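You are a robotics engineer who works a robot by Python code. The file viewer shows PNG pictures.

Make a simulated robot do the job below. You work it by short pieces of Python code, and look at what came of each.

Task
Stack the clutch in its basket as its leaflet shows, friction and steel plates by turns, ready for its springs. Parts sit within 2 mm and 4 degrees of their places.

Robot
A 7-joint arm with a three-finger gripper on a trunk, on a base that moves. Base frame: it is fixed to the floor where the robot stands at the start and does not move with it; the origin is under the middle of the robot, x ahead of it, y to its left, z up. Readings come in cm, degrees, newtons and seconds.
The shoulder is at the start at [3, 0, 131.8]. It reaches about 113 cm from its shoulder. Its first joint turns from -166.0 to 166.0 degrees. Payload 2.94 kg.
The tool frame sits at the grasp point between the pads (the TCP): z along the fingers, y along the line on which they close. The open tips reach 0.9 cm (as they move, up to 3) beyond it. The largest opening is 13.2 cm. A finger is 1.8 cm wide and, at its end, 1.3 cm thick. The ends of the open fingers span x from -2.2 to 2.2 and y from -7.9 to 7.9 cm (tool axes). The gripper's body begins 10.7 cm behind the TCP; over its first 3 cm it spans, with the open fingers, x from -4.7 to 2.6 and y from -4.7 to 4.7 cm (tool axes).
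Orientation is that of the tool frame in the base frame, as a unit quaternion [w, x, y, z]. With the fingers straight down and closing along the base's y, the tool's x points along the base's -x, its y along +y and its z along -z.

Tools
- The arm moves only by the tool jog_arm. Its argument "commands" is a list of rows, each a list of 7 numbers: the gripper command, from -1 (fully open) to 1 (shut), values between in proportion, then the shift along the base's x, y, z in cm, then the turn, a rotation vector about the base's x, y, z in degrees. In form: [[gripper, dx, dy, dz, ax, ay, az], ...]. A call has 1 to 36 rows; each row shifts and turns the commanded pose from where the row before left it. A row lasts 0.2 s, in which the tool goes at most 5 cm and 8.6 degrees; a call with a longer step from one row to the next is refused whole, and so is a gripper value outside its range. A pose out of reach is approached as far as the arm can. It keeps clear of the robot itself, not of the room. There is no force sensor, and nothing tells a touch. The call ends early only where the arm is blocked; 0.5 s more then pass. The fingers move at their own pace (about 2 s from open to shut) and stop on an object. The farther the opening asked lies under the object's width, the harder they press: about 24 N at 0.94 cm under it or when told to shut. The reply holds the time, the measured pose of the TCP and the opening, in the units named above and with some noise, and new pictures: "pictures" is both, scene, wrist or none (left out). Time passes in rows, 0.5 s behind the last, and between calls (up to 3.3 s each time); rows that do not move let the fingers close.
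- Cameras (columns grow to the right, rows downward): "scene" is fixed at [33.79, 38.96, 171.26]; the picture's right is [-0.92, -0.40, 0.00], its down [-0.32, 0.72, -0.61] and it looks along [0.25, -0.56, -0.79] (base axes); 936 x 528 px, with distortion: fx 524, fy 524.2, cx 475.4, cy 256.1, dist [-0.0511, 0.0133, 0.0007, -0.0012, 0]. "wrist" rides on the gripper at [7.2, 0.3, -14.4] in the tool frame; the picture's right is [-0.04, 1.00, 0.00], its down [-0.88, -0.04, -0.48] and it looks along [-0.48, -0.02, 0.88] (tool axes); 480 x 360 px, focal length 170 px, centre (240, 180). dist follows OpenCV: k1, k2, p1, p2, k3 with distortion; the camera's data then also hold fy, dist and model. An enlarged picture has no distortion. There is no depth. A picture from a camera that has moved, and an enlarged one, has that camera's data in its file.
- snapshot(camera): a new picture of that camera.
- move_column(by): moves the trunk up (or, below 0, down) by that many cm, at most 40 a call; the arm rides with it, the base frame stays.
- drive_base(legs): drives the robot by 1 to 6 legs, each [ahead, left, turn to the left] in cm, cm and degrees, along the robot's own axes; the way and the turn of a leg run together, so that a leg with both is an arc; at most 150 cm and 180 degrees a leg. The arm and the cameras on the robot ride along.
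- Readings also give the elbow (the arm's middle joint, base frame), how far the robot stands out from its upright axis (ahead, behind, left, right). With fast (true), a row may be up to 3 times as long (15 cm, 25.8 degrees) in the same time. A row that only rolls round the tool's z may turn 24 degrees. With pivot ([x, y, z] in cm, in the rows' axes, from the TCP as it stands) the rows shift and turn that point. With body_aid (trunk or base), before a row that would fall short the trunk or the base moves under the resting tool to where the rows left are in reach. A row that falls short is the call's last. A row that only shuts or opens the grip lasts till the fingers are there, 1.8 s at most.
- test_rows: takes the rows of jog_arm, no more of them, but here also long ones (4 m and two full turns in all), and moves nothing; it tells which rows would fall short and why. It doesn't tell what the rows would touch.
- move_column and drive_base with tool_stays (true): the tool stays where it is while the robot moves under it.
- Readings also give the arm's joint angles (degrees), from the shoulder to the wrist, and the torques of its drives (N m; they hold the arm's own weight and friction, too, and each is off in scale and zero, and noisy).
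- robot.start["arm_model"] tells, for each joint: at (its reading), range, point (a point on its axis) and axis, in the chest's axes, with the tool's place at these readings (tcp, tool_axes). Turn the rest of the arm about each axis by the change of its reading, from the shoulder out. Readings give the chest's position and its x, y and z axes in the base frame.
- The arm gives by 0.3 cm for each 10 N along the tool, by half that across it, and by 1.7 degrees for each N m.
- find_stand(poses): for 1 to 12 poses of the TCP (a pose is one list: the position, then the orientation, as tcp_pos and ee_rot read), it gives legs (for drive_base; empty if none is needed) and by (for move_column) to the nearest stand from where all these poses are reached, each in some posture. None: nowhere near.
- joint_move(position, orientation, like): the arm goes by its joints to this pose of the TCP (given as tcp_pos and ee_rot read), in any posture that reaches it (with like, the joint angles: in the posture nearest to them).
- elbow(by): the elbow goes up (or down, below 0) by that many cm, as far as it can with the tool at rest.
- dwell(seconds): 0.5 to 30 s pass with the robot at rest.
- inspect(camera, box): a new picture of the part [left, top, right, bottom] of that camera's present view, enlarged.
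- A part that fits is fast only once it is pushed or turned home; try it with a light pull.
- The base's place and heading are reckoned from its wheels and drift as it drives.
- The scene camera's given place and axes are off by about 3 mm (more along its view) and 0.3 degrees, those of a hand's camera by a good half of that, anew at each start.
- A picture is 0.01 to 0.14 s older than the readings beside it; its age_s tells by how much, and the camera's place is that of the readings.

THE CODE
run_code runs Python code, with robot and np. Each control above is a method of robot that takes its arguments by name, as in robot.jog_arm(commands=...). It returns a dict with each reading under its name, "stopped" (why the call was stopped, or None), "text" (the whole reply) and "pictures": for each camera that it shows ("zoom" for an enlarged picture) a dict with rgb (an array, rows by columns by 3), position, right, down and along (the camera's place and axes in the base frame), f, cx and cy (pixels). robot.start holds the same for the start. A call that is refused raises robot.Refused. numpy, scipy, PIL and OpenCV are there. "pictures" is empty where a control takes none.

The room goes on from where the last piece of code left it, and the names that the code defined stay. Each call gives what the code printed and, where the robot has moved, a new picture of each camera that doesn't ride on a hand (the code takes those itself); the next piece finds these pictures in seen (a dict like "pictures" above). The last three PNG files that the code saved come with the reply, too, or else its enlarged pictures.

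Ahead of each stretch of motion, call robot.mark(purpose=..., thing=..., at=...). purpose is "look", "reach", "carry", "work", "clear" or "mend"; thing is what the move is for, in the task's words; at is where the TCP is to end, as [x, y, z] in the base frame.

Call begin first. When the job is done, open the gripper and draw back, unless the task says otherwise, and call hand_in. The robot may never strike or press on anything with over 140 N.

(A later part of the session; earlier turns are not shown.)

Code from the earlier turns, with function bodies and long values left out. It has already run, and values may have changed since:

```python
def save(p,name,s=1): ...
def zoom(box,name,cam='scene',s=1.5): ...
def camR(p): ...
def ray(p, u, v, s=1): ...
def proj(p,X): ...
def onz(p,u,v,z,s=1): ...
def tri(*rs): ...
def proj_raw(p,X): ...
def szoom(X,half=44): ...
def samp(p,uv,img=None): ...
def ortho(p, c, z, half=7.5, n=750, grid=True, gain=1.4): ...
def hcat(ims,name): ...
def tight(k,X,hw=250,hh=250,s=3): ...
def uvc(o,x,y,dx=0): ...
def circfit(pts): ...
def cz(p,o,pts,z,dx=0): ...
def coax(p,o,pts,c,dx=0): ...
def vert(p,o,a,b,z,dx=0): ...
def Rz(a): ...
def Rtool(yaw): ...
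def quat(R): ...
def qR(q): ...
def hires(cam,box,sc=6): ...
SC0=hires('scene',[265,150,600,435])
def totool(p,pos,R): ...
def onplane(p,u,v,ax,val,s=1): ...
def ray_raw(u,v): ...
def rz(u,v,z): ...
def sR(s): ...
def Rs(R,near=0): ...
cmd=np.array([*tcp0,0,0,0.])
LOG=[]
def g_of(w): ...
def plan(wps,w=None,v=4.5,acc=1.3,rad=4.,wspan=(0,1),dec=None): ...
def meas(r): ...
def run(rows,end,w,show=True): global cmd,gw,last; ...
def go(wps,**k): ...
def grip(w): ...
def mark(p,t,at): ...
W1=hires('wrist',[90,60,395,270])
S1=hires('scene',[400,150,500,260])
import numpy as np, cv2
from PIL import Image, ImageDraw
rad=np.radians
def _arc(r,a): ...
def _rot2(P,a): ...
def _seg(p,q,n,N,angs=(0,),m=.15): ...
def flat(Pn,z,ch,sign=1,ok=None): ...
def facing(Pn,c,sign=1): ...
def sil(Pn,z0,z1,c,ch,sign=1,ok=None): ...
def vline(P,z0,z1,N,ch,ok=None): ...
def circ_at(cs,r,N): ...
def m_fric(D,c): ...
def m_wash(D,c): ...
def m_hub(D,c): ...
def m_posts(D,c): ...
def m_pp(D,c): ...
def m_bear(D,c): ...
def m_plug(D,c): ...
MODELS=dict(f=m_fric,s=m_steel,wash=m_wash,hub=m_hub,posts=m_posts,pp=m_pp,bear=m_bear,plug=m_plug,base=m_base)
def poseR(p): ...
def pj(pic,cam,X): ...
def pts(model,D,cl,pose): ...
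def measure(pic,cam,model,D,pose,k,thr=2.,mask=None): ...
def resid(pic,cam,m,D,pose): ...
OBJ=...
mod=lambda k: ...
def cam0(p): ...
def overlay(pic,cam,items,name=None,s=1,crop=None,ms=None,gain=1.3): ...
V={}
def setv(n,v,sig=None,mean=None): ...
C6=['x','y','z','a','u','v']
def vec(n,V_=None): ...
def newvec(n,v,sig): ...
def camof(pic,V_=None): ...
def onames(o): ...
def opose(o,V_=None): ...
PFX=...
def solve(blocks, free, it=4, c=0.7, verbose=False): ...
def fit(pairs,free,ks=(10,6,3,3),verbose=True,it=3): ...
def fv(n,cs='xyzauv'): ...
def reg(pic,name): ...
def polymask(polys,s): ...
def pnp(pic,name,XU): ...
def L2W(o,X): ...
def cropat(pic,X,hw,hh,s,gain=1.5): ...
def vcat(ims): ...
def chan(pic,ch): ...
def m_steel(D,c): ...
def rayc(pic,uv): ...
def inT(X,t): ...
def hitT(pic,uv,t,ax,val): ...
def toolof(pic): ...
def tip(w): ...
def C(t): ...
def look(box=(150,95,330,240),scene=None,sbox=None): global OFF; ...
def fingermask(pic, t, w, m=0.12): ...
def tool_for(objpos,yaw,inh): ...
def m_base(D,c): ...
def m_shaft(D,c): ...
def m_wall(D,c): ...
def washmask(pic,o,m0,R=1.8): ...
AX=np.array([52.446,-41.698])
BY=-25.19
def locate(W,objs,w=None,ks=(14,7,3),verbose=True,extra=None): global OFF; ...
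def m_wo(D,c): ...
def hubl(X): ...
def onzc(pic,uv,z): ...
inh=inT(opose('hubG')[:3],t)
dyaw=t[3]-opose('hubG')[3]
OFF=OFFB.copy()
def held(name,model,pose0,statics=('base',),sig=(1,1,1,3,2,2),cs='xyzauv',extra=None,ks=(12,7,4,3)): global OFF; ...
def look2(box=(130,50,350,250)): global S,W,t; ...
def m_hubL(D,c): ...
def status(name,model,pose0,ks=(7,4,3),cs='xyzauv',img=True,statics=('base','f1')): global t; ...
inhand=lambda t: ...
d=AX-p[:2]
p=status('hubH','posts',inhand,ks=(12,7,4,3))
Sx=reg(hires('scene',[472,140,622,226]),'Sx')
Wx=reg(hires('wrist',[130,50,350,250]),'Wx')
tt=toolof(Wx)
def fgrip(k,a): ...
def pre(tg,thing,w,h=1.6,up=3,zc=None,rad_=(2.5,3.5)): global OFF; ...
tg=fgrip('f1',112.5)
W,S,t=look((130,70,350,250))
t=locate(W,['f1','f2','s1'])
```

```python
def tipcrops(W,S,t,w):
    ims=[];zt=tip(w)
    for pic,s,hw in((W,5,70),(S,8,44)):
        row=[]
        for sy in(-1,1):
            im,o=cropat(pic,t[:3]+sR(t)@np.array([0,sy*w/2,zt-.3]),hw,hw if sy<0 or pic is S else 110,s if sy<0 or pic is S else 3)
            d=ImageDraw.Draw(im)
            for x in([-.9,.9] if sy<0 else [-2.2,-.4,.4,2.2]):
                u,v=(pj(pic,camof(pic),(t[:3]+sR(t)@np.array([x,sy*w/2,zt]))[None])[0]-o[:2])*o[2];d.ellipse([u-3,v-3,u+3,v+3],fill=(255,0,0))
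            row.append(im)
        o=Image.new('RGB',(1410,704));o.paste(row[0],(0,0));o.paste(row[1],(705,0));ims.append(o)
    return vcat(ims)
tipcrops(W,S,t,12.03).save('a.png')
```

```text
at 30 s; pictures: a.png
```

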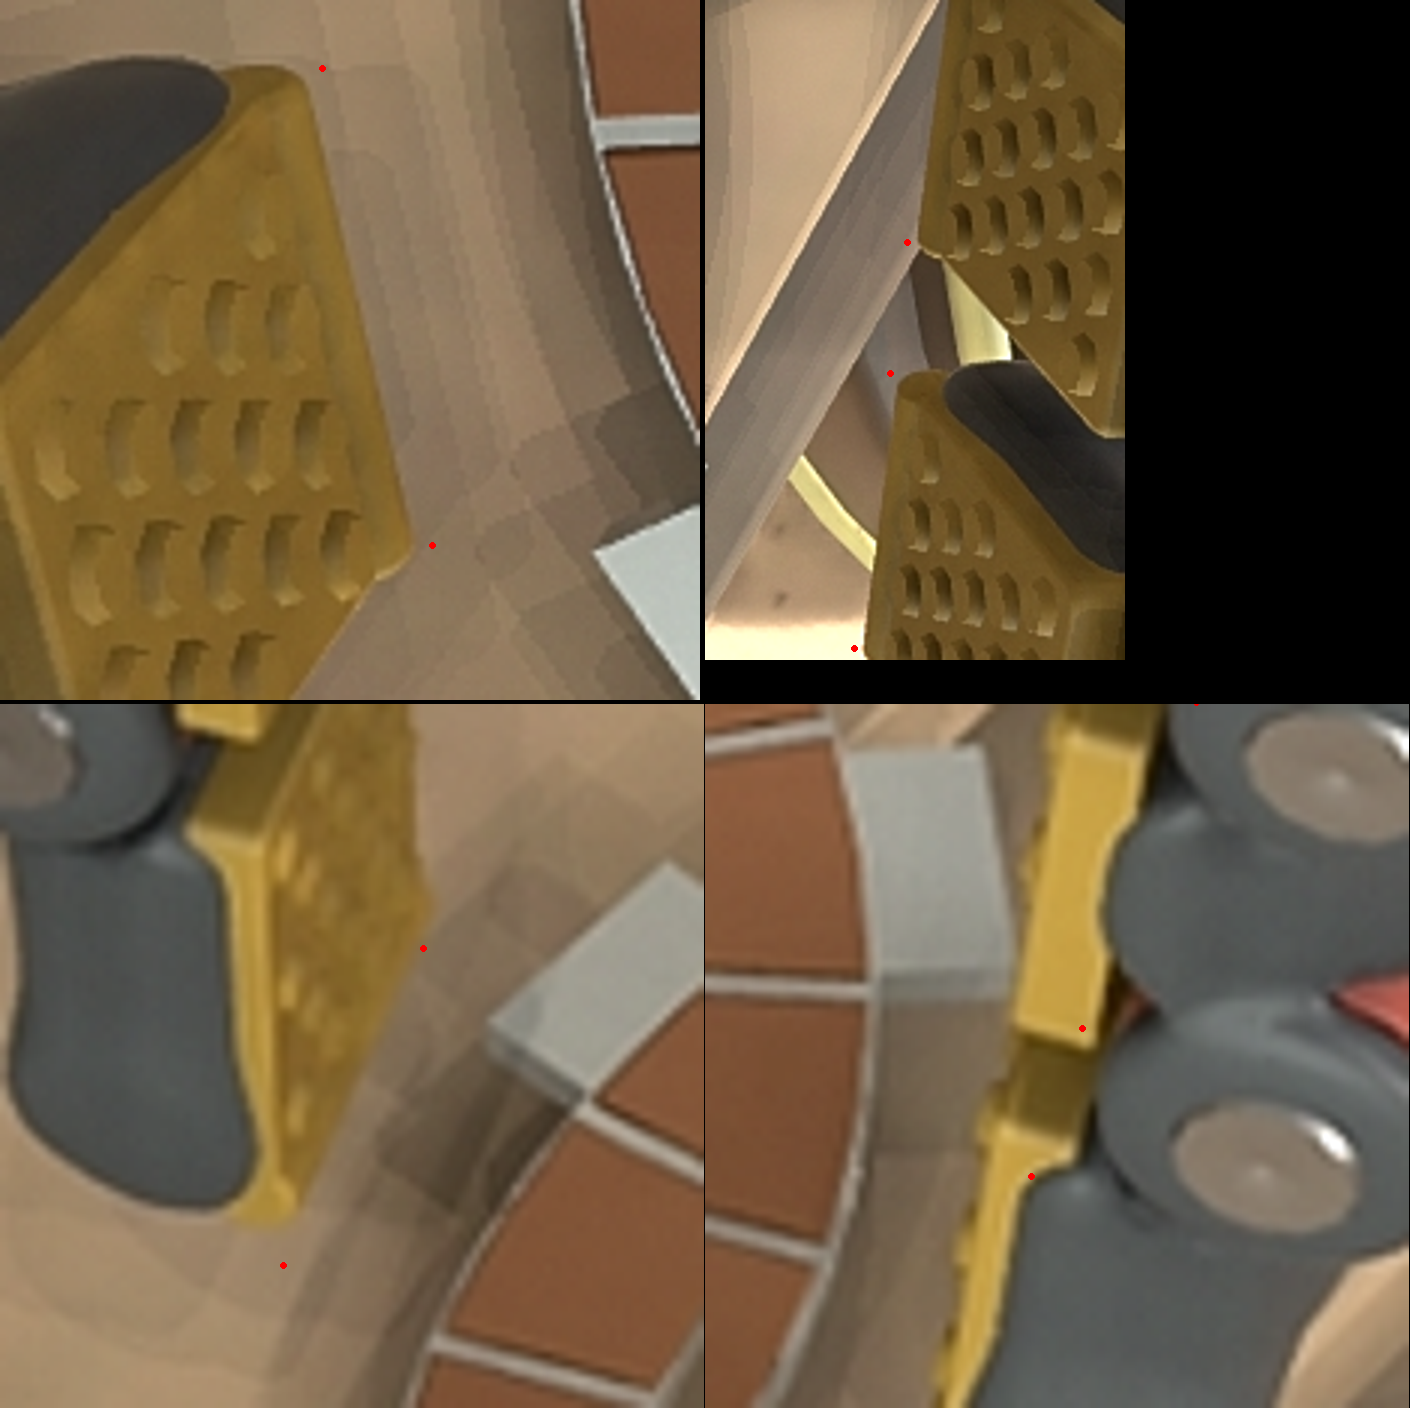

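```python
def m_pad(D,c):
    # single finger's tip edge and two side edges, object origin at the middle of the tip edge; local = tool axes turned to z up
    E=[flat(_seg((-.9,0),(.9,0),(0,1),14,(0,),.15),0,'-YB')]
    return E
MODELS['pad']=m_pad;PFX['pad']='t_'
def tipfit(W,S,w,show=False):
    t=toolof(W);nm='pad'+W['name'];newvec(nm,np.r_[t[:3]+sR(t)@np.array([0,-w/2,tip(w)-.1]),t[3],0,0],[1,1,1,1,1,1])
    B,sd=fit([(W,nm,'pad'),(S,nm,'pad')],fv(nm,'xyz'),ks=(8,5,4),verbose=False)
    X=inT(opose(nm)[:3],t);print(W['name'],w,X,'model',round(tip(w),3),[len(b[2]['idx']) for b in B],sd[nm+'.z'].round(3))
    return nm
for W_,S_ in((W1,S1),(W3,S3),(W4,S4),(W5,S5),(W6,S6),(W7,S7),(W8,S8),(W10,S10),(W11,S11)): tipfit(W_,S_,W_['w'])
hcat([tipcrops(W1,S1,toolof(W1),4.79).crop((0,0,704,1408)),tipcrops(W6,S6,toolof(W6),9.44).crop((0,0,704,1408))],'a.png')
```

```text
W1 4.79 [-0.    -2.421  2.66 ] model 2.801 [14, 14] 0.024
W3 3.31 [ 0.003 -1.617  2.247] model 2.795 [3, 4] 0.058
W4 3.31 [-0.    -1.756  2.629] model 2.795 [10, 14] 0.491
W5 3.29 [-0.    -1.604  2.577] model 2.795 [4, 10] 0.317
W6 9.44 [ 0.    -4.725  2.005] model 2.185 [14, 14] 0.037
W7 8.38 [-0.    -4.179  2.139] model 2.418 [12, 12] 0.045
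W8 8.38 [-0.    -4.238  2.36 ] model 2.418 [11, 10] 0.092
W10 8.38 [-0.    -4.239  2.365] model 2.418 [12, 12] 0.102
W11 12.03 [-0.    -5.984  1.078] model 1.307 [14, 14] 0.073
at 30 s; pictures: a.png
```

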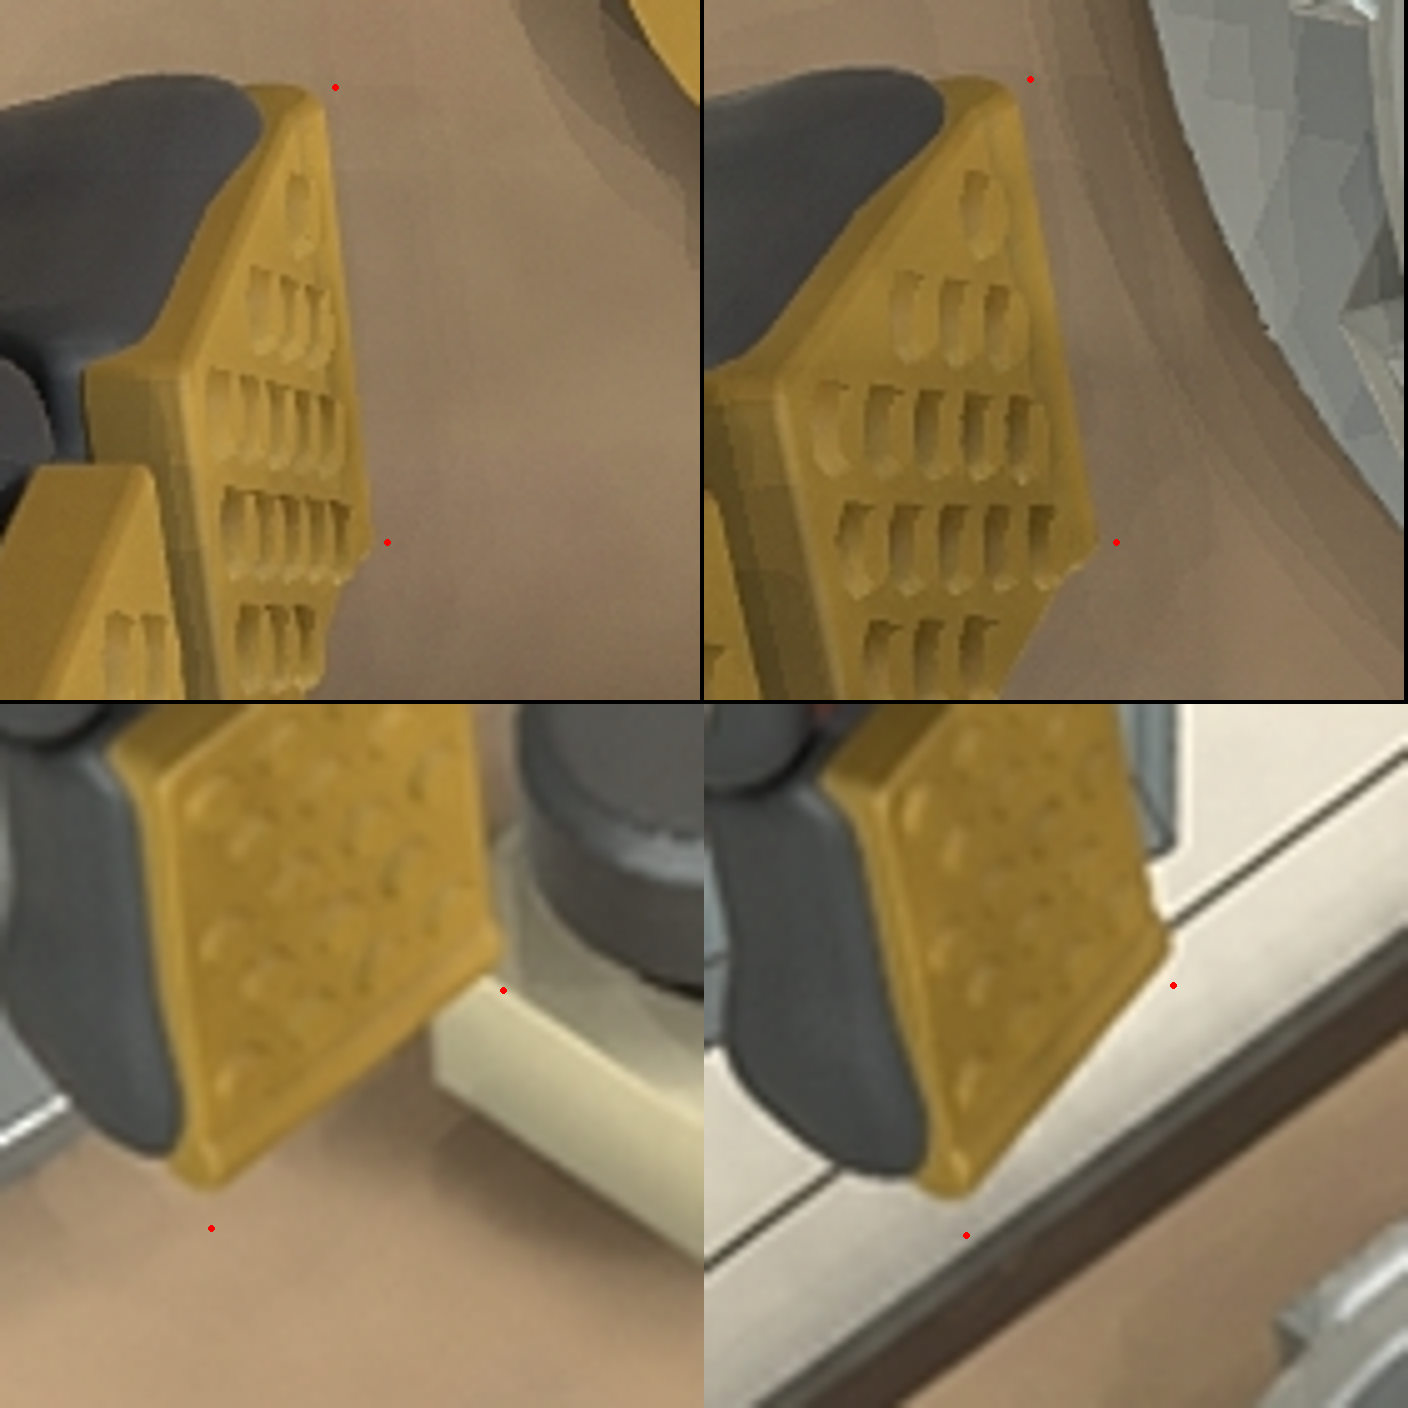

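```python
tip_old=tip
def tip(w): return tip_old(w)-(.06+.011*(w-4.8))
def fgrip(k,a):
    p=opose(k);yaw=p[3]+a;return np.r_[p[:2]+.185*np.array([np.cos(rad(yaw+90)),np.sin(rad(yaw+90))]),p[2]-.24+tip(11.15),yaw]
def take(tg,w,k,model,statics):
    global W,S,t,inh,dyaw,OFF
    OFF[4:]=0
    go([C(tg)],acc=.6,dec=.45);grip(w)
    W,S,t=look((120,70,360,250));nm=k+'G';newvec(nm,opose(k),[1,1,1,3,2,2])
    mw=fingermask(W,t,W['w']);ms=fingermask(S,t,W['w'])
    prs=[(W,o,mod(o),mw) for o in statics]+[(W,nm,model,mw),(S,nm,model,ms)]
    fit(prs[-1:],fv(nm,'xya'),ks=(8,5,3),verbose=False)
    fit(prs,fv(W['name']),ks=(14,7,4),verbose=False)
    B,sd=fit(prs,fv(W['name'])+fv(nm),ks=(4,3))
    t=toolof(W);OFF=t-cmd;p=opose(nm);inh=inT(p[:3],t);dyaw=t[3]-p[3]
    print('tool',t,'off',OFF,'\npart',p,'moved',p-opose(k),'\nin hand',inh,dyaw,'tips below part',round(tip(W['w'])-inh[2],3))
    hcat([overlay(W,camof(W),[(model,p)],s=800,crop=True),overlay(S,camof(S),[(model,p)],s=800,crop=True)],'a.png')
take(fgrip('f1',112.5),10.55,'f1','f',['f2'])
```

```text
4 rows; cmd [ 55.274 -21.101  87.957  95.112   0.      0.   ] meas [ 55.05  -21.03   88.14   95.19    0.169  -0.155] w 12.03 t 30.9 
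  q [22.2, 36.1, 38.2, 83.0, 0.4, 22.5, -117.8] chest [0.57, -0.12, 131.68]
1 rows; cmd [ 55.274 -21.101  87.957  95.112   0.      0.   ] meas [ 55.09  -21.06   88.18   95.268   0.232   0.254] w 11.15 t 32.4 
  q [22.3, 36.2, 38.1, 82.9, 0.5, 22.8, -117.9] chest [0.59, -0.12, 131.68]
W12 tool [ 55.088 -21.217  88.171  95.251   0.156   0.093] read-tool [0.002 0.157 0.009 0.017 0.076 0.161] off [-0.187 -0.116  0.215  0.139  0.156  0.093]
    W12 f2 f 183 183 0.3
    W12 f1G f 396 390 0.23
    S12 f1G f 266 266 0.11
tool [ 55.008 -21.148  88.249  95.213   0.166   0.152] off [-0.267 -0.046  0.292  0.101  0.166  0.152] 
part [ 55.185 -21.115  86.91  -17.191   0.048   0.112] moved [ 0.026 -0.018  0.011  0.252  0.048  0.112] 
in hand [-0.012 -0.183  1.339] 112.4043462472655 tips below part 0.194
at 32 s; pictures: scene, a.png
```

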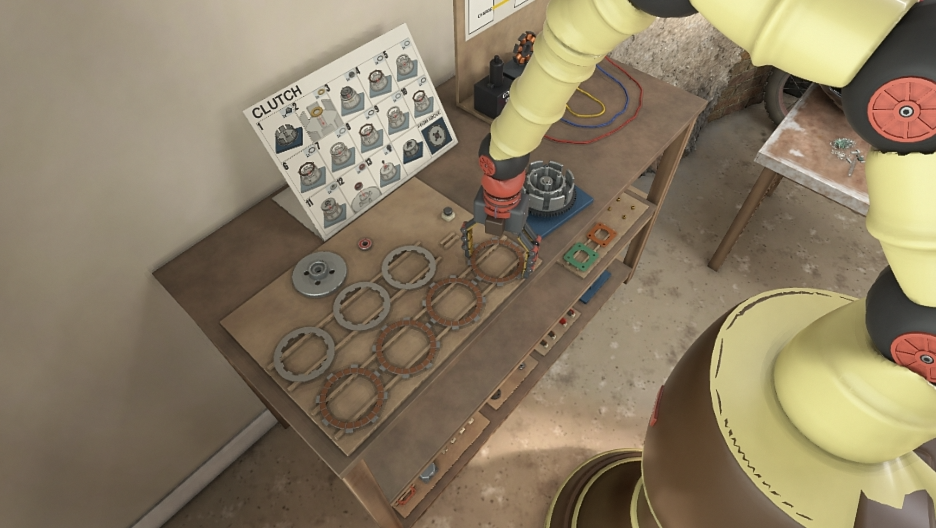

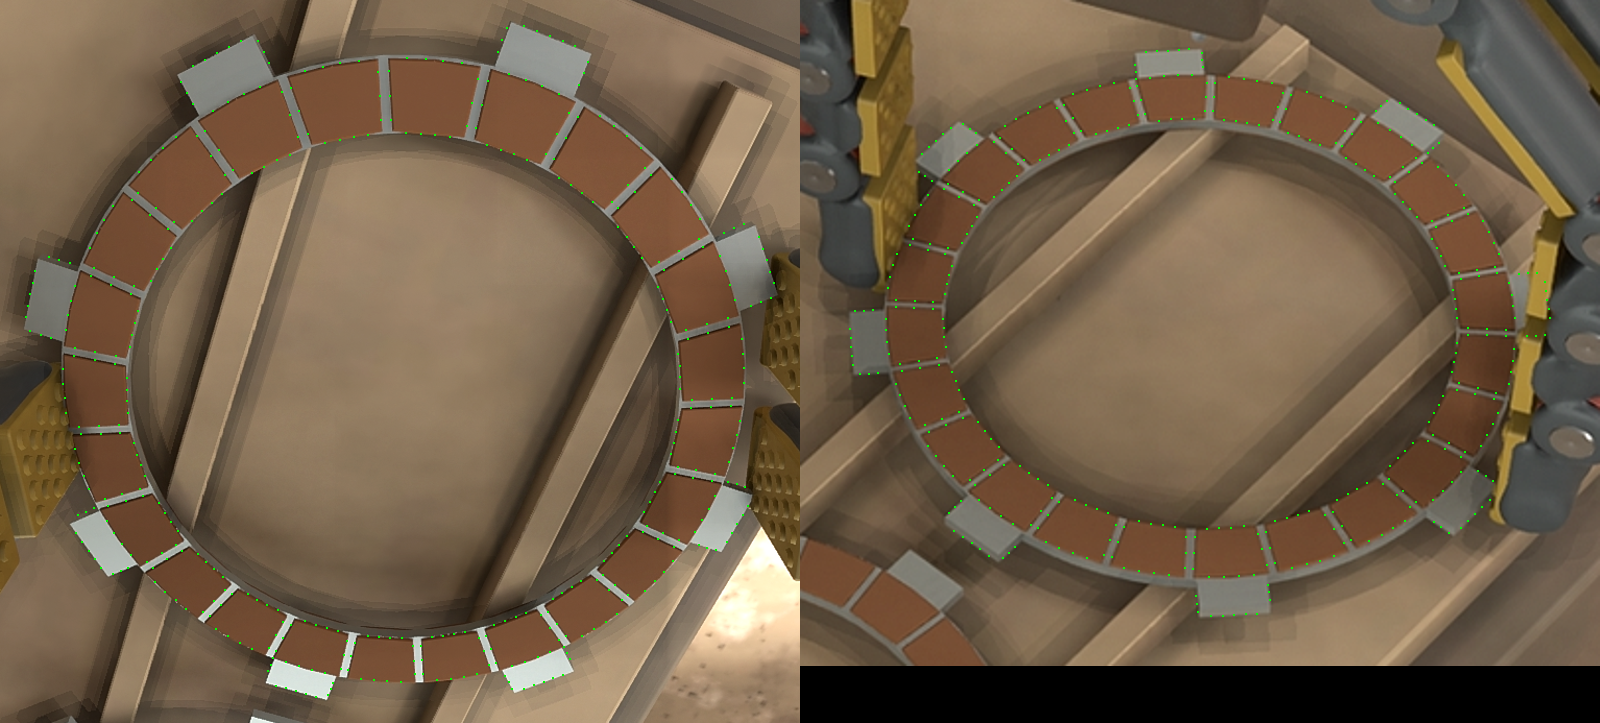

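```python
def carry(thing,pos,pyaw,zc,rad_=(4,1.8),zend=None):
    global OFF
    OFF=np.array([-.2,-.02,.17,0,0,0]);tg=tool_for(pos,pyaw+dyaw,inh);ztool=zc+inh[2]
    pl=plan([[cmd[0],cmd[1],ztool-.5,cmd[3],0,0],C([tg[0],tg[1],ztool+.5,tg[3]]),C(tg)],rad=rad_,dec=.8,acc=1.0,v=4)
    tr=robot.test_rows(commands=pl[0])['text']
    if 'every row' not in tr: print(tr);return
    mark('carry',thing,tg-[0,0,.4,0]);run(*pl)
carry('first friction plate',[*AX,93.4],BY,95.8)
def plate_status(name,model,img=True):
    global t,p
    look2((120,45,360,250));t0_=toolof(W);newvec(name,inhand(t0_),[1,1,1,3,3,3])
    mw=fingermask(W,t0_,W['w']);ms=fingermask(S,t0_,W['w'])
    def over(pic,m0):
        # hide what lies behind the held plate's ring
        def f(X,uv):
            c=camof(pic)[0];q=opose(name);Q=X+(c-X)*((q[2]+.15-X[:,2])/(c[2]-X[:,2]))[:,None];d=np.linalg.norm(Q[:,:2]-q[:2],axis=1)
            return m0(X,uv)|((d<6.15)&(d>(0 if model=='pp' else 3.85))&(X[:,2]<q[2]))
        return f
    st=[(W,'base','base',over(W,mw))]+[(W,o,mod(o),over(W,mw)) for o in LEFT if o[0]=='f']
    fit(st,fv(W['name']),ks=(14,7,3),verbose=False)
    for c,v in zip(C6,inhand(toolof(W))):V[name+'.'+c]=v
    hd=[(W,name,model,mw),(S,name,model,ms)]
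    fit(hd,fv(name),ks=(8,5,3),verbose=False)
    ps=[(W,'hubS','posts',mw),(S,'hubS','posts',ms)] if model!='pp' else []
    B,sd=fit(st+hd+ps,fv(W['name'])+fv(name)+(fv('hubS','xyza') if ps else []),ks=(4,3))
    t=toolof(W);p=opose(name);global OFF;OFF=t-cmd
    print('tool',t,'off',OFF,'\n',name,p,'in hand',inT(p[:3],t),round(t[3]-p[3],2),'\n hub',opose('hubS'),'to axis',AX-p[:2],'to hub',opose('hubS')[:2]-p[:2],'tips z',round(t[2]-tip(W['w']),3))
    hcat([overlay(W,camof(W),[(model,p),('posts',opose('hubS'))],s=800,crop=True),overlay(S,camof(S),[(model,p)],s=1.9,crop=[220,60,660,480])],'a.png')
LEFT=['f2','f3','f4','s1','s2','s3']
plate_status('H','f')
```

```text
12 rows; cmd [ 52.463 -41.681  94.569  87.214   0.      0.   ] meas [ 52.31  -41.6    94.92   87.569  -0.079   0.083] w 11.15 t 35.2 
  q [40.3, 38.6, 31.0, 74.6, 0.1, 35.6, -127.9] chest [0.68, -0.36, 131.61]
W13 tool [ 52.237 -41.652  94.741  87.492   0.076  -0.029] read-tool [ 0.073  0.052  0.179  0.077 -0.155  0.112] off [-0.226  0.029  0.172  0.278  0.076 -0.029]
    W13 base base 87 87 0.04
    W13 H f 368 366 0.22
    S13 H f 332 331 0.2
    W13 hubS posts 48 48 0.11
    S13 hubS posts 48 48 0.18
tool [ 52.24  -41.579  94.818  87.553   0.028   0.042] off [-0.222  0.103  0.249  0.339  0.028  0.042] 
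 H [ 52.422 -41.576  93.479 -24.858  -0.111   0.042] in hand [-0.009 -0.183  1.338] 112.41 
 hub [ 52.452 -41.672  89.651  19.66    0.      0.   ] to axis [ 0.024 -0.122] to hub [ 0.029 -0.096] tips z 93.284
at 35 s; pictures: scene, a.png
```

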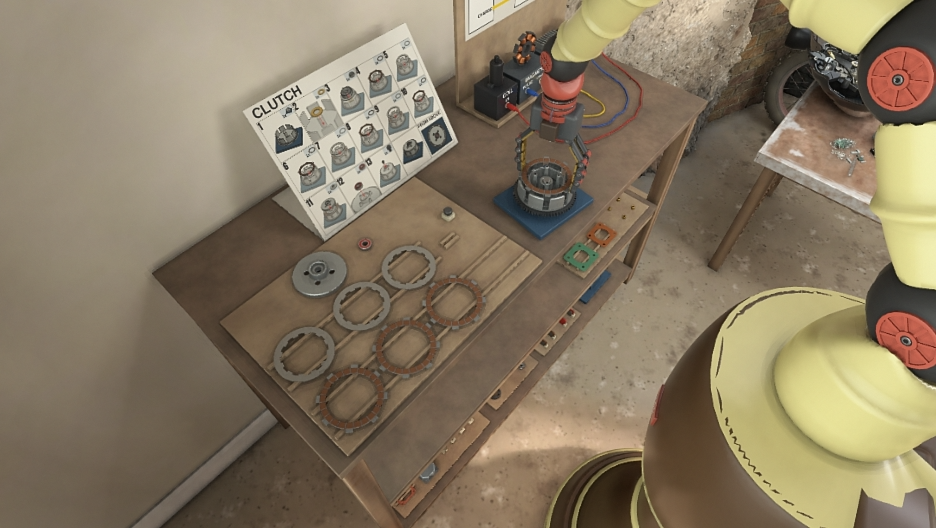

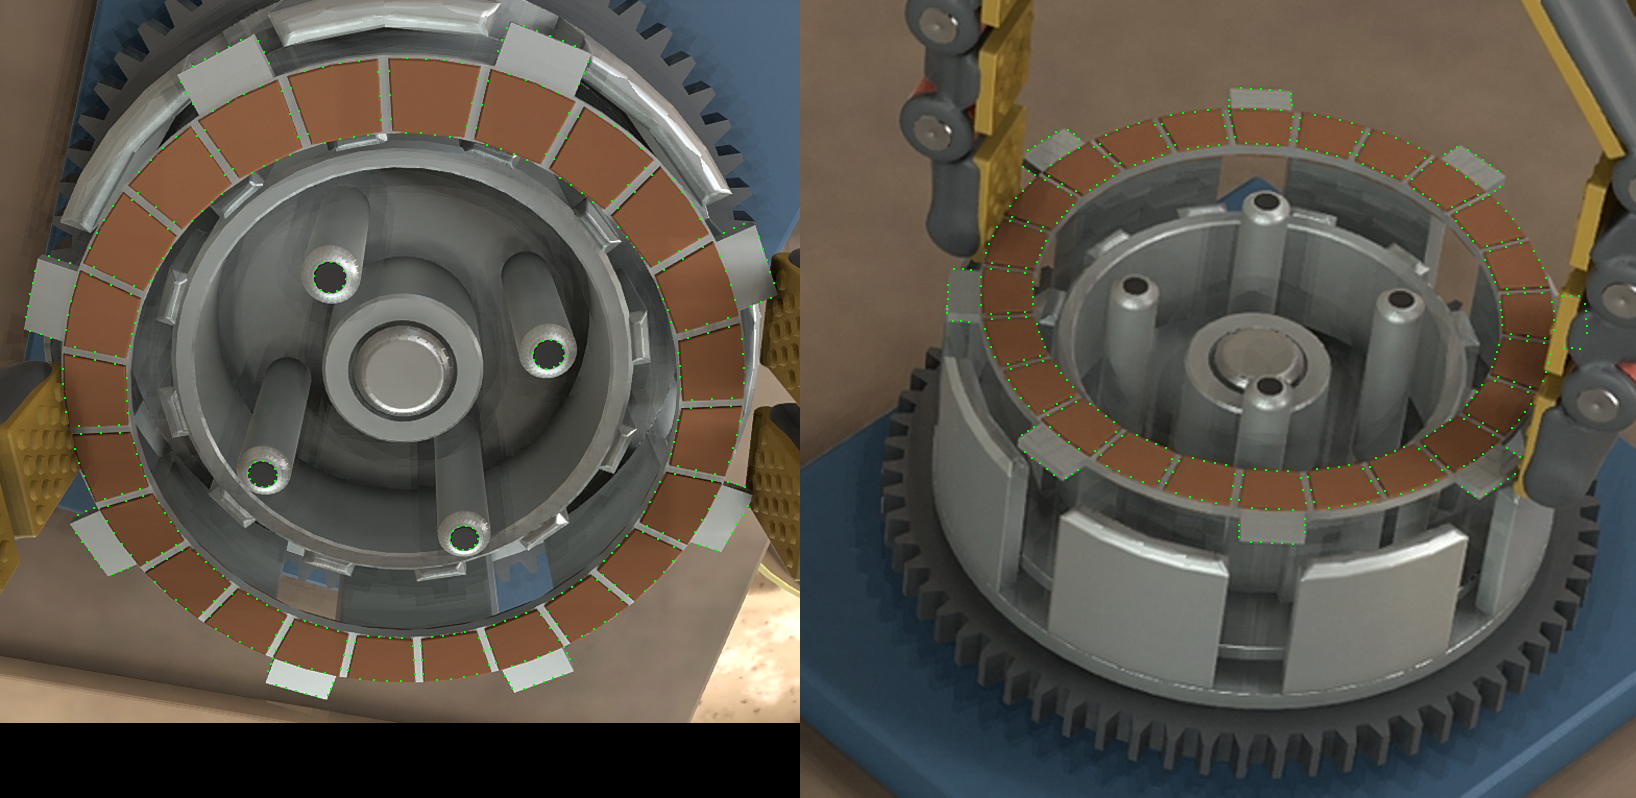

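```python
def settle(target,pyaw,ztip=92.78,sym=45,k=1.):
    d=(np.array(target)-p[:2])*k;da=(pyaw-p[3]+sym/2)%sym-sym/2;dz=ztip-(t[2]-tip(W['w']))
    print('move',d,dz,da);go([cmd+[d[0],d[1],dz,da,0,0]],acc=.35,dec=.25)
settle(AX,BY,k=.85)
plate_status('H','f')
```

```text
move [ 0.02  -0.103] -0.5044318130113226 -0.33221433812186163
3 rows; cmd [ 52.483 -41.785  94.065  86.882   0.      0.   ] meas [ 52.41  -41.85   94.43   87.083   0.166   0.158] w 11.15 t 36.0 
  q [40.4, 39.4, 30.9, 74.0, 0.2, 35.5, -127.5] chest [0.65, -0.35, 131.61]
W14 tool [ 52.32  -41.868  94.206  87.082  -0.047  -0.074] read-tool [0.09  0.018 0.224 0.002 0.213 0.232] off [-0.163 -0.083  0.142  0.199 -0.047 -0.074]
    W14 base base 87 87 0.04
    W14 H f 365 365 0.2
    S14 H f 328 325 0.2
    W14 hubS posts 48 48 0.11
    S14 hubS posts 48 48 0.16
tool [ 52.26  -41.747  94.323  87.038   0.09    0.074] off [-0.223  0.038  0.258  0.155  0.09   0.074] 
 H [ 52.441 -41.746  92.985 -25.373  -0.059   0.074] in hand [-0.009 -0.182  1.337] 112.41 
 hub [ 52.451 -41.667  89.656  19.666   0.      0.   ] to axis [0.005 0.048] to hub [0.01  0.078] tips z 92.789
at 36 s; pictures: scene, a.png
```

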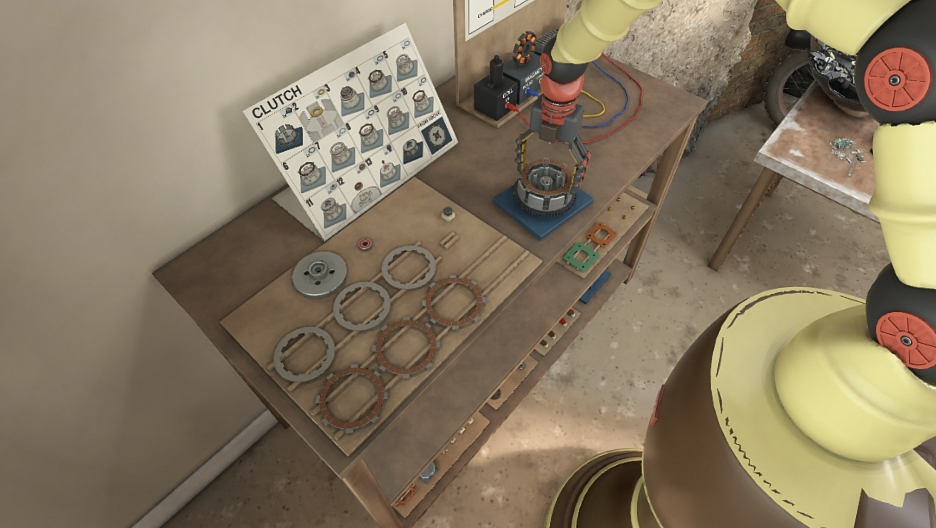

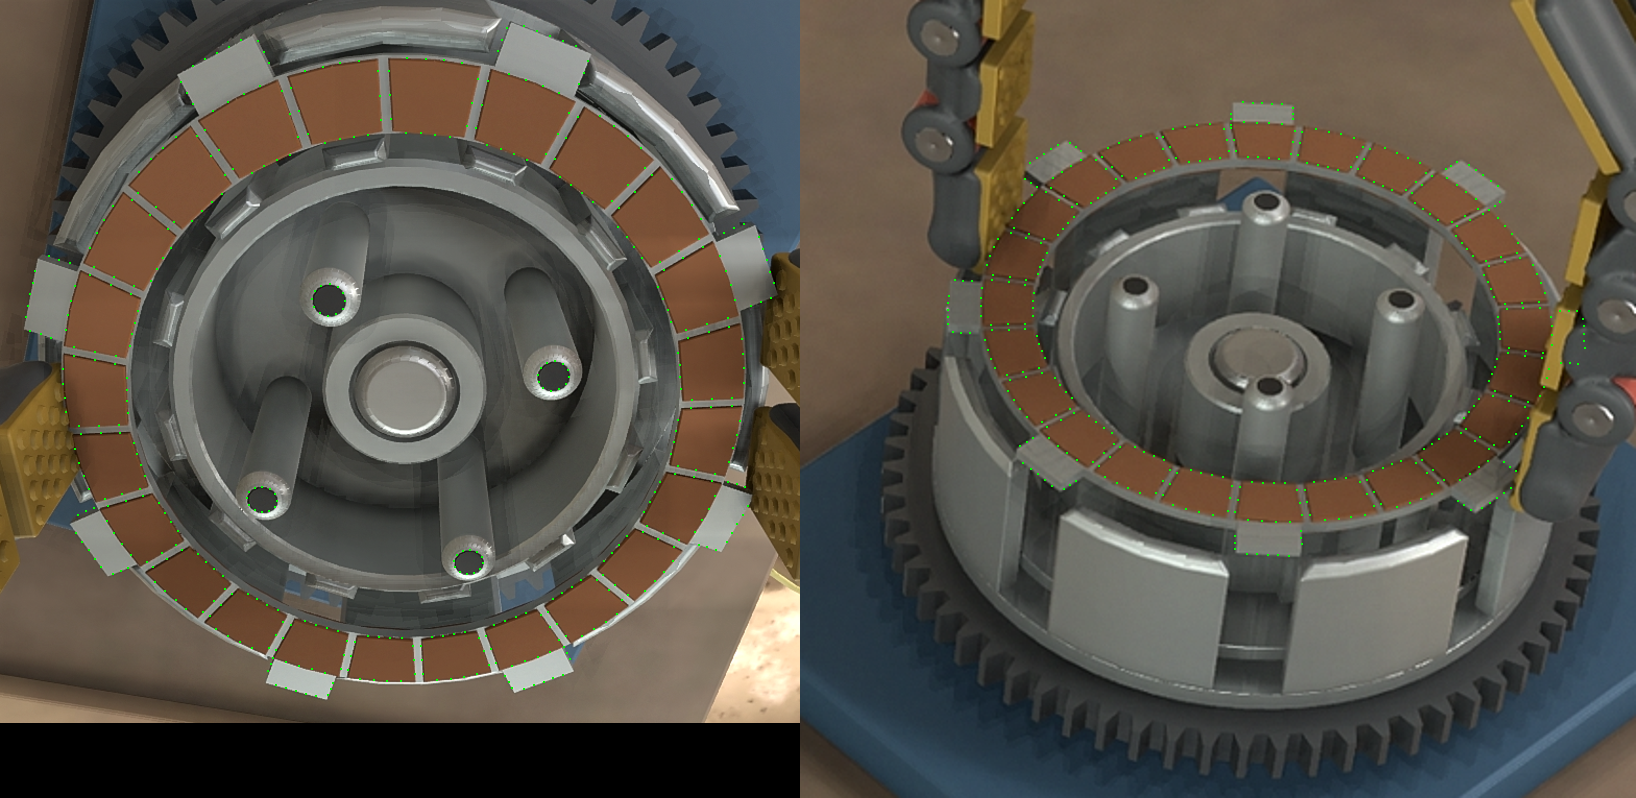

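```python
go([cmd+[0.0,.035,-.05,.1,0,0]],acc=.35,dec=.25)
plate_status('H','f')
```

```text
1 rows; cmd [ 52.483 -41.75   94.015  86.982   0.      0.   ] meas [ 52.39  -41.84   94.42   87.083   0.083   0.079] w 11.15 t 36.5 
  q [40.4, 39.3, 31.0, 74.0, 0.1, 35.3, -127.5] chest [0.52, -0.38, 131.6]
W15 tool [ 52.303 -41.856  94.198  87.034  -0.117  -0.141] read-tool [0.087 0.016 0.222 0.049 0.2   0.22 ] off [-0.18  -0.106  0.184  0.052 -0.117 -0.141]
    W15 base base 86 86 0.03
    W15 H f 364 364 0.2
    S15 H f 327 324 0.19
    W15 hubS posts 48 48 0.11
    S15 hubS posts 48 48 0.17
tool [ 52.274 -41.756  94.299  87.04   -0.012  -0.1  ] off [-0.209 -0.006  0.285  0.057 -0.012 -0.1  ] 
 H [ 52.459 -41.757  92.963 -25.373  -0.146  -0.097] in hand [-0.009 -0.182  1.336] 112.41 
 hub [ 52.451 -41.668  89.656  19.667   0.      0.   ] to axis [-0.013  0.059] to hub [-0.008  0.089] tips z 92.766
at 37 s; pictures: scene, a.png
```

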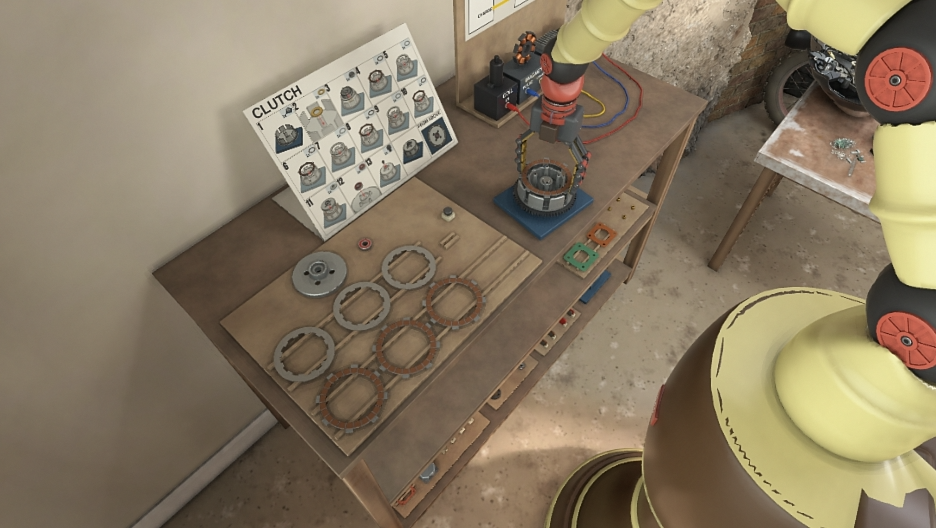

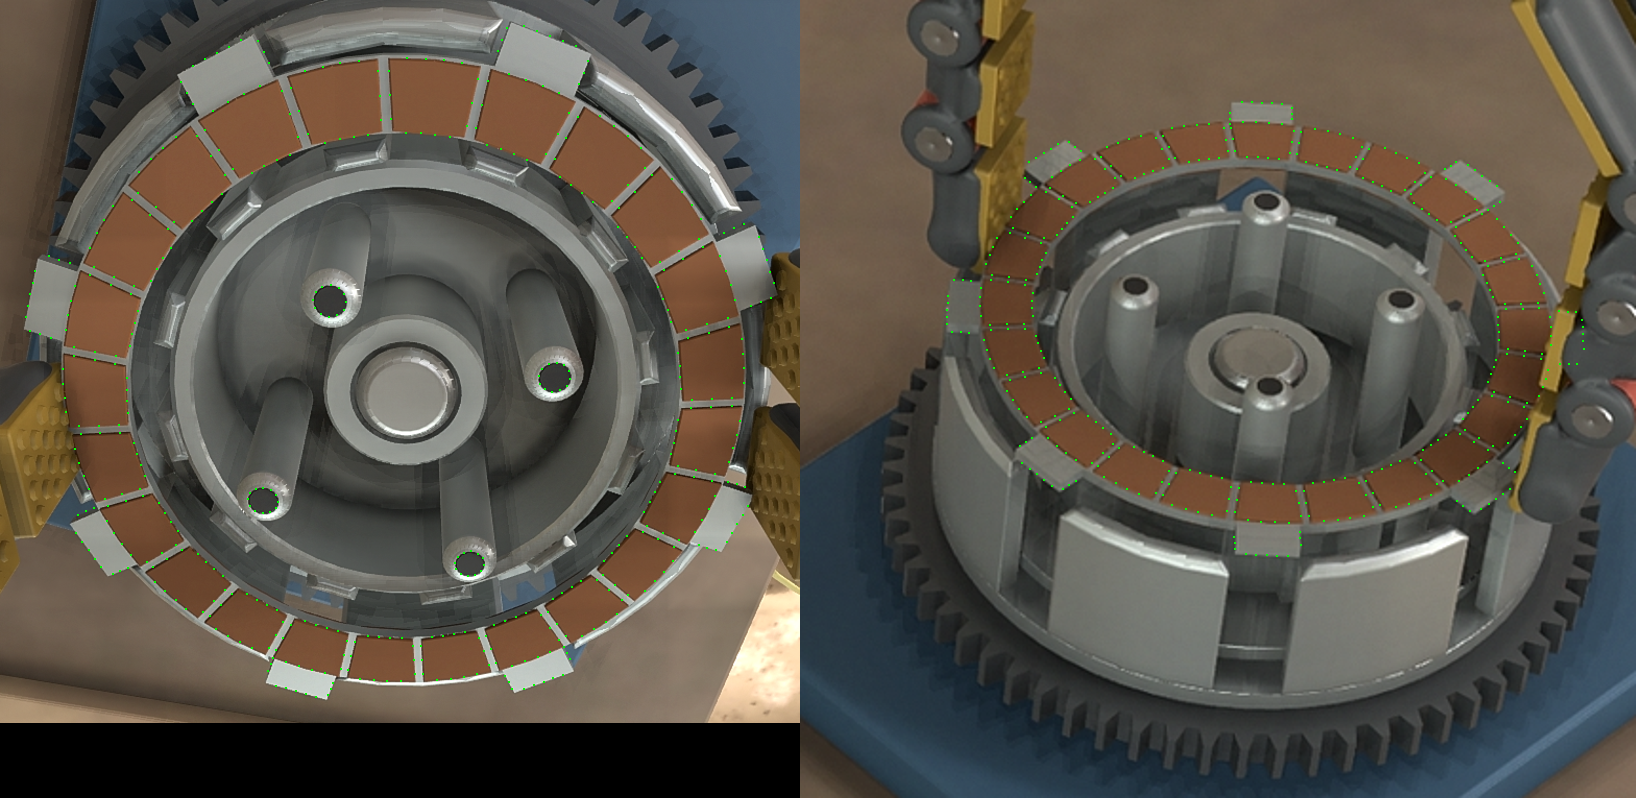

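```python
def after(model,z,yaw,name):
    global Wx,Sx,t
    Sx=reg(hires('scene',[472,140,622,226]),'Sx');Wx=reg(hires('wrist',[120,45,360,250]),'Wx');t=locate(Wx,['base']+[o for o in LEFT if o[0]=='f'],verbose=False)
    mw=fingermask(Wx,t,Wx['w']);ms=fingermask(Sx,t,Wx['w'])
    fit([(Wx,'hubS','posts',mw),(Sx,'hubS','posts',ms)],fv('hubS','xyza'),ks=(8,5,3),verbose=False);print('hub',opose('hubS'))
    newvec(name,[*AX,z,yaw,0,0],[1,1,1,5,5,5])
    def hid(pic,m0):
        def f(X,uv):
            c=camof(pic)[0];m=m0(X,uv)
            for h in np.linspace(0,1,12)[1:]:
                zz=X[:,2]+h*np.maximum(92.66-X[:,2],0);Q=X+(c-X)*((zz-X[:,2])/(c[2]-X[:,2]))[:,None];d=Q[:,:2]-AX;r=np.linalg.norm(d,axis=1)
                a=(np.degrees(np.arctan2(d[:,1],d[:,0]))-BY+22.5)%45-22.5
                m=m|(((r>5.5)&(r<6.1)&(abs(a)>6.3))|((r<3.9)&(zz<92.5)))&(X[:,2]<92.66)
            return m
        return f
    B,sd=fit([(Wx,name,model,hid(Wx,mw)),(Sx,name,model,hid(Sx,ms))],fv(name),ks=(6,4,3));print(name,opose(name),'to axis',AX-opose(name)[:2])
    hcat([overlay(Wx,camof(Wx),[(model,opose(name))],s=1.1,crop=[390,260,1050,920],ms=None),Image.fromarray(np.clip(Sx['rgb']*1.3,0,255).astype('u1')).crop((240,80,660,480)).resize((840,800),Image.BICUBIC)],'a.png')
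mark('clear','first friction plate',t)
grip(12.2)
after('f',89.95,BY,'F1')
```

```text
1 rows; cmd [ 52.483 -41.75   94.015  86.982   0.      0.   ] meas [ 52.43  -41.59   94.12   87.083   0.162  -0.004] w 12.19 t 37.6 
  q [40.3, 39.4, 31.1, 74.1, 0.2, 35.2, -127.4] chest [0.61, -0.36, 131.7]
Wx [-0.037  0.161  0.007  0.054 -0.001 -0.008] tool [ 52.353 -41.634  94.061  87.019   0.009   0.027] off [-0.13   0.116  0.047  0.037  0.009  0.027] read-tool [ 0.077  0.044  0.059  0.064  0.153 -0.031]
hub [ 52.454 -41.668  89.654  19.666   0.      0.   ]
    Wx F1 f 209 207 0.2
    Sx F1 f 96 96 0.21
F1 [ 52.468 -41.668  89.982 -25.151  -0.037  -0.018] to axis [-0.022 -0.03 ]
at 38 s; pictures: scene, a.png
```

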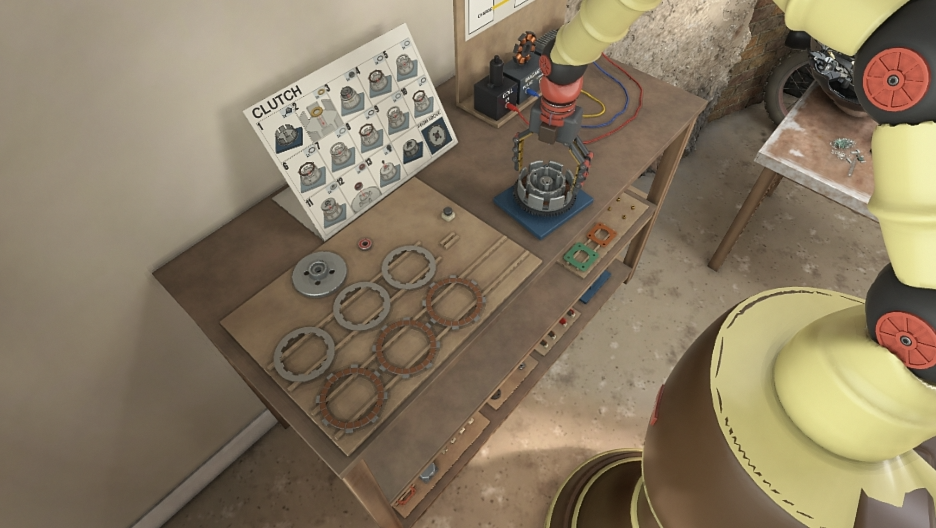

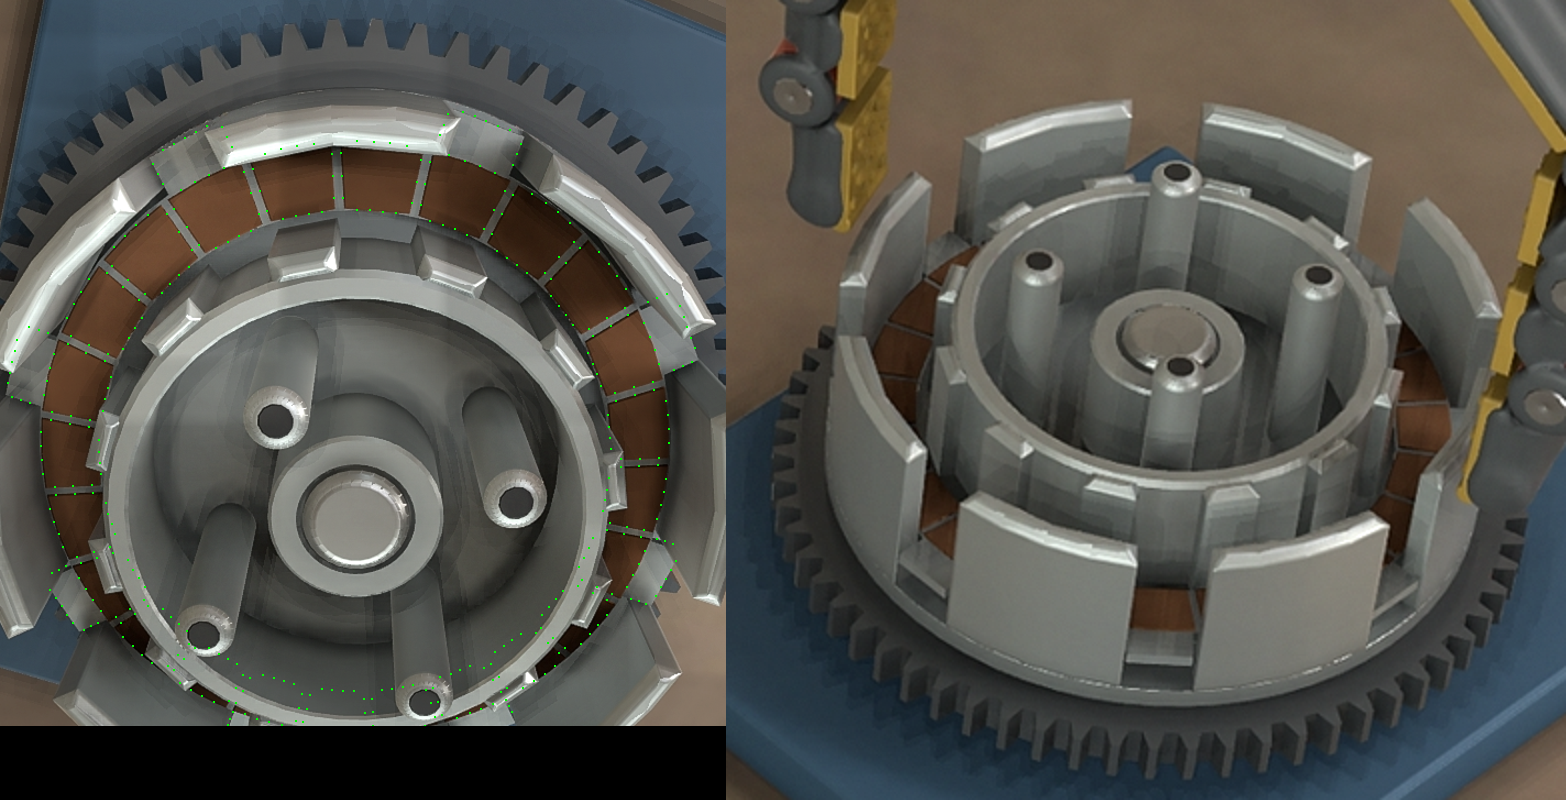

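```python
for c,r_ in LOG[3:]: print(r_['time_s'],c[:4],'read-cmd',(np.array(r_['tcp_pos'])-c[:3]).round(2),r_['joint torques'],r_['chest position'],r_['chest axes'][2][:2],r_['trunk travel left (down, up)'][0])
Image.new('RGB',(8,8)).save('a.png')
```

```text
11.8 [ 52.71  -41.811  95.776  95.   ] read-cmd [-0.2  -0.05  0.25] [-1.69, -34.05, -19.69, -9.62, 0.15, -0.04, 0.15] [0.64, -0.39, 131.69] [0.0046, -0.0025] -38.1
13.7 [ 52.699 -41.773  92.096  95.   ] read-cmd [-0.16  0.01  0.08] [-1.8, -33.26, -20.72, -9.76, 0.27, 0.0, 0.08] [0.67, -0.41, 131.69] [0.0048, -0.0027] -38.1
14.7 [ 52.699 -41.773  92.096  95.   ] read-cmd [-0.21 -0.01  0.07] [-1.47, -35.13, -20.34, -9.54, 0.25, 0.1, 0.08] [0.67, -0.41, 131.69] [0.0048, -0.0027] -38.1
17.9 [ 77.428 -28.866  92.433  87.11 ] read-cmd [-0.01 -0.09  0.22] [-1.6, -43.24, -22.6, -11.29, 0.24, 0.02, 0.07] [0.98, -0.23, 131.59] [0.0069, -0.0015] -38.1
18.9 [ 77.405 -28.761  90.436  87.11 ] read-cmd [-0.13  0.09  0.15] [-2.46, -42.91, -22.78, -12.54, 0.2, 0.04, 0.12] [0.97, -0.23, 131.59] [0.0068, -0.0015] -38.1
20.4 [ 77.405 -28.761  90.436  87.11 ] read-cmd [-0.04 -0.01  0.12] [-1.63, -42.21, -21.46, -11.95, 0.26, -0.31, 0.1] [0.95, -0.23, 131.59] [0.0066, -0.0015] -38.1
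23.7 [ 52.671 -41.73   97.356  79.672] read-cmd [-0.06  0.03  0.22] [-1.28, -34.02, -21.63, -10.7, 0.29, 0.09, 0.0] [0.61, -0.38, 131.77] [0.0048, -0.0026] -38.1
24.5 [ 52.591 -41.7    96.806  79.772] read-cmd [-0.21 -0.05  0.18] [-2.45, -36.01, -21.28, -10.69, -0.02, 0.05, 0.16] [0.63, -0.4, 131.77] [0.0049, -0.0028] -38.1
26.0 [ 52.65  -41.649  95.056  79.872] read-cmd [-0.08 -0.03  0.13] [-1.98, -35.32, -20.62, -10.42, 0.18, 0.08, 0.17] [0.64, -0.41, 131.77] [0.005, -0.0029] -38.1
27.0 [ 52.65  -41.649  95.056  79.872] read-cmd [-0.06 -0.04  0.12] [-1.74, -34.42, -20.57, -10.17, 0.21, 0.14, 0.11] [0.6, -0.38, 131.77] [0.0047, -0.0027] -38.1
29.8 [ 55.194 -21.103  89.751  95.007] read-cmd [-0.18 -0.04  0.18] [-2.8, -30.57, -18.7, -8.2, 0.14, 0.18, 0.1] [0.56, -0.12, 131.69] [0.0049, -0.001] -38.1
30.9 [ 55.274 -21.101  87.957  95.112] read-cmd [-0.22  0.07  0.18] [-3.02, -31.2, -17.9, -7.42, 0.24, 0.05, 0.12] [0.57, -0.12, 131.68] [0.005, -0.001] -38.1
32.4 [ 55.274 -21.101  87.957  95.112] read-cmd [-0.18  0.04  0.22] [-2.38, -31.54, -17.6, -8.32, 0.17, 0.16, 0.05] [0.59, -0.12, 131.68] [0.0052, -0.001] -38.1
35.2 [ 52.463 -41.681  94.569  87.214] read-cmd [-0.15  0.08  0.35] [-1.82, -34.01, -19.97, -10.13, 0.26, -0.07, 0.15] [0.68, -0.36, 131.61] [0.0047, -0.0026] -38.1
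36.0 [ 52.483 -41.785  94.065  86.882] read-cmd [-0.07 -0.07  0.37] [-1.87, -32.87, -20.07, -9.6, 0.09, 0.01, 0.04] [0.65, -0.35, 131.61] [0.0045, -0.0026] -38.1
36.5 [ 52.483 -41.75   94.015  86.982] read-cmd [-0.09 -0.09  0.41] [-2.86, -31.25, -17.74, -9.48, 0.54, -0.23, -0.07] [0.52, -0.38, 131.6] [0.0043, -0.0025] -38.1
37.6 [ 52.483 -41.75   94.015  86.982] read-cmd [-0.05  0.16  0.11] [-1.99, -34.25, -19.44, -8.94, 0.26, 0.04, 0.04] [0.61, -0.36, 131.7] [0.0047, -0.0026] -38.1
at 38 s; pictures: a.png
```

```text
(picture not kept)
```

```python
TA=-17.43;ev=np.array([np.cos(rad(TA)),np.sin(rad(TA))]);eu=np.array([-ev[1],ev[0]]);O=opose('f1')[:2]
def prof(u,v0,v1):
    v=np.arange(v0,v1,.02);X=np.c_[O+np.outer(v,ev)+u*eu,np.full(len(v),86.9)];return v,samp(SC0,pj(SC0,camof(SC0),X)).mean(1)
n=30;vv,uu=np.meshgrid(np.arange(-8,32,1/n),np.arange(46,-8,-1/n));X=np.c_[O+np.outer(vv.ravel(),ev)+np.outer(uu.ravel(),eu),np.full(vv.size,86.9)]
uv=pj(SC0,camof(SC0),X)-.5;im=Image.fromarray(np.clip(cv2.remap(SC0['rgb'],uv[:,0].reshape(vv.shape).astype('f4'),uv[:,1].reshape(vv.shape).astype('f4'),cv2.INTER_CUBIC)*1.4,0,255).astype('u1'))
d=ImageDraw.Draw(im)
for v in range(-8,32):
    for u in range(-8,46,2): d.point([((v+8)*n,(46-u)*n),((v+8)*n+1,(46-u)*n),((v+8)*n,(46-u)*n+1)],fill=(0,255,0))
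im.save('a.png')
for k in OBJ: q=opose(k)[:2]-O;print(k,round(q@ev,2),round(q@eu,2))
```

```text
f1 0.0 0.0
f2 0.02 12.84
f3 0.01 25.54
f4 0.01 38.31
s1 12.38 12.76
s2 12.55 25.01
s3 12.66 38.53
wash 11.18 2.19
hub 23.34 -0.75
pp 24.7 25.55
bear 23.62 14.52
plug 16.16 -2.8
base 3.58 -20.47
at 38 s; pictures: a.png
```

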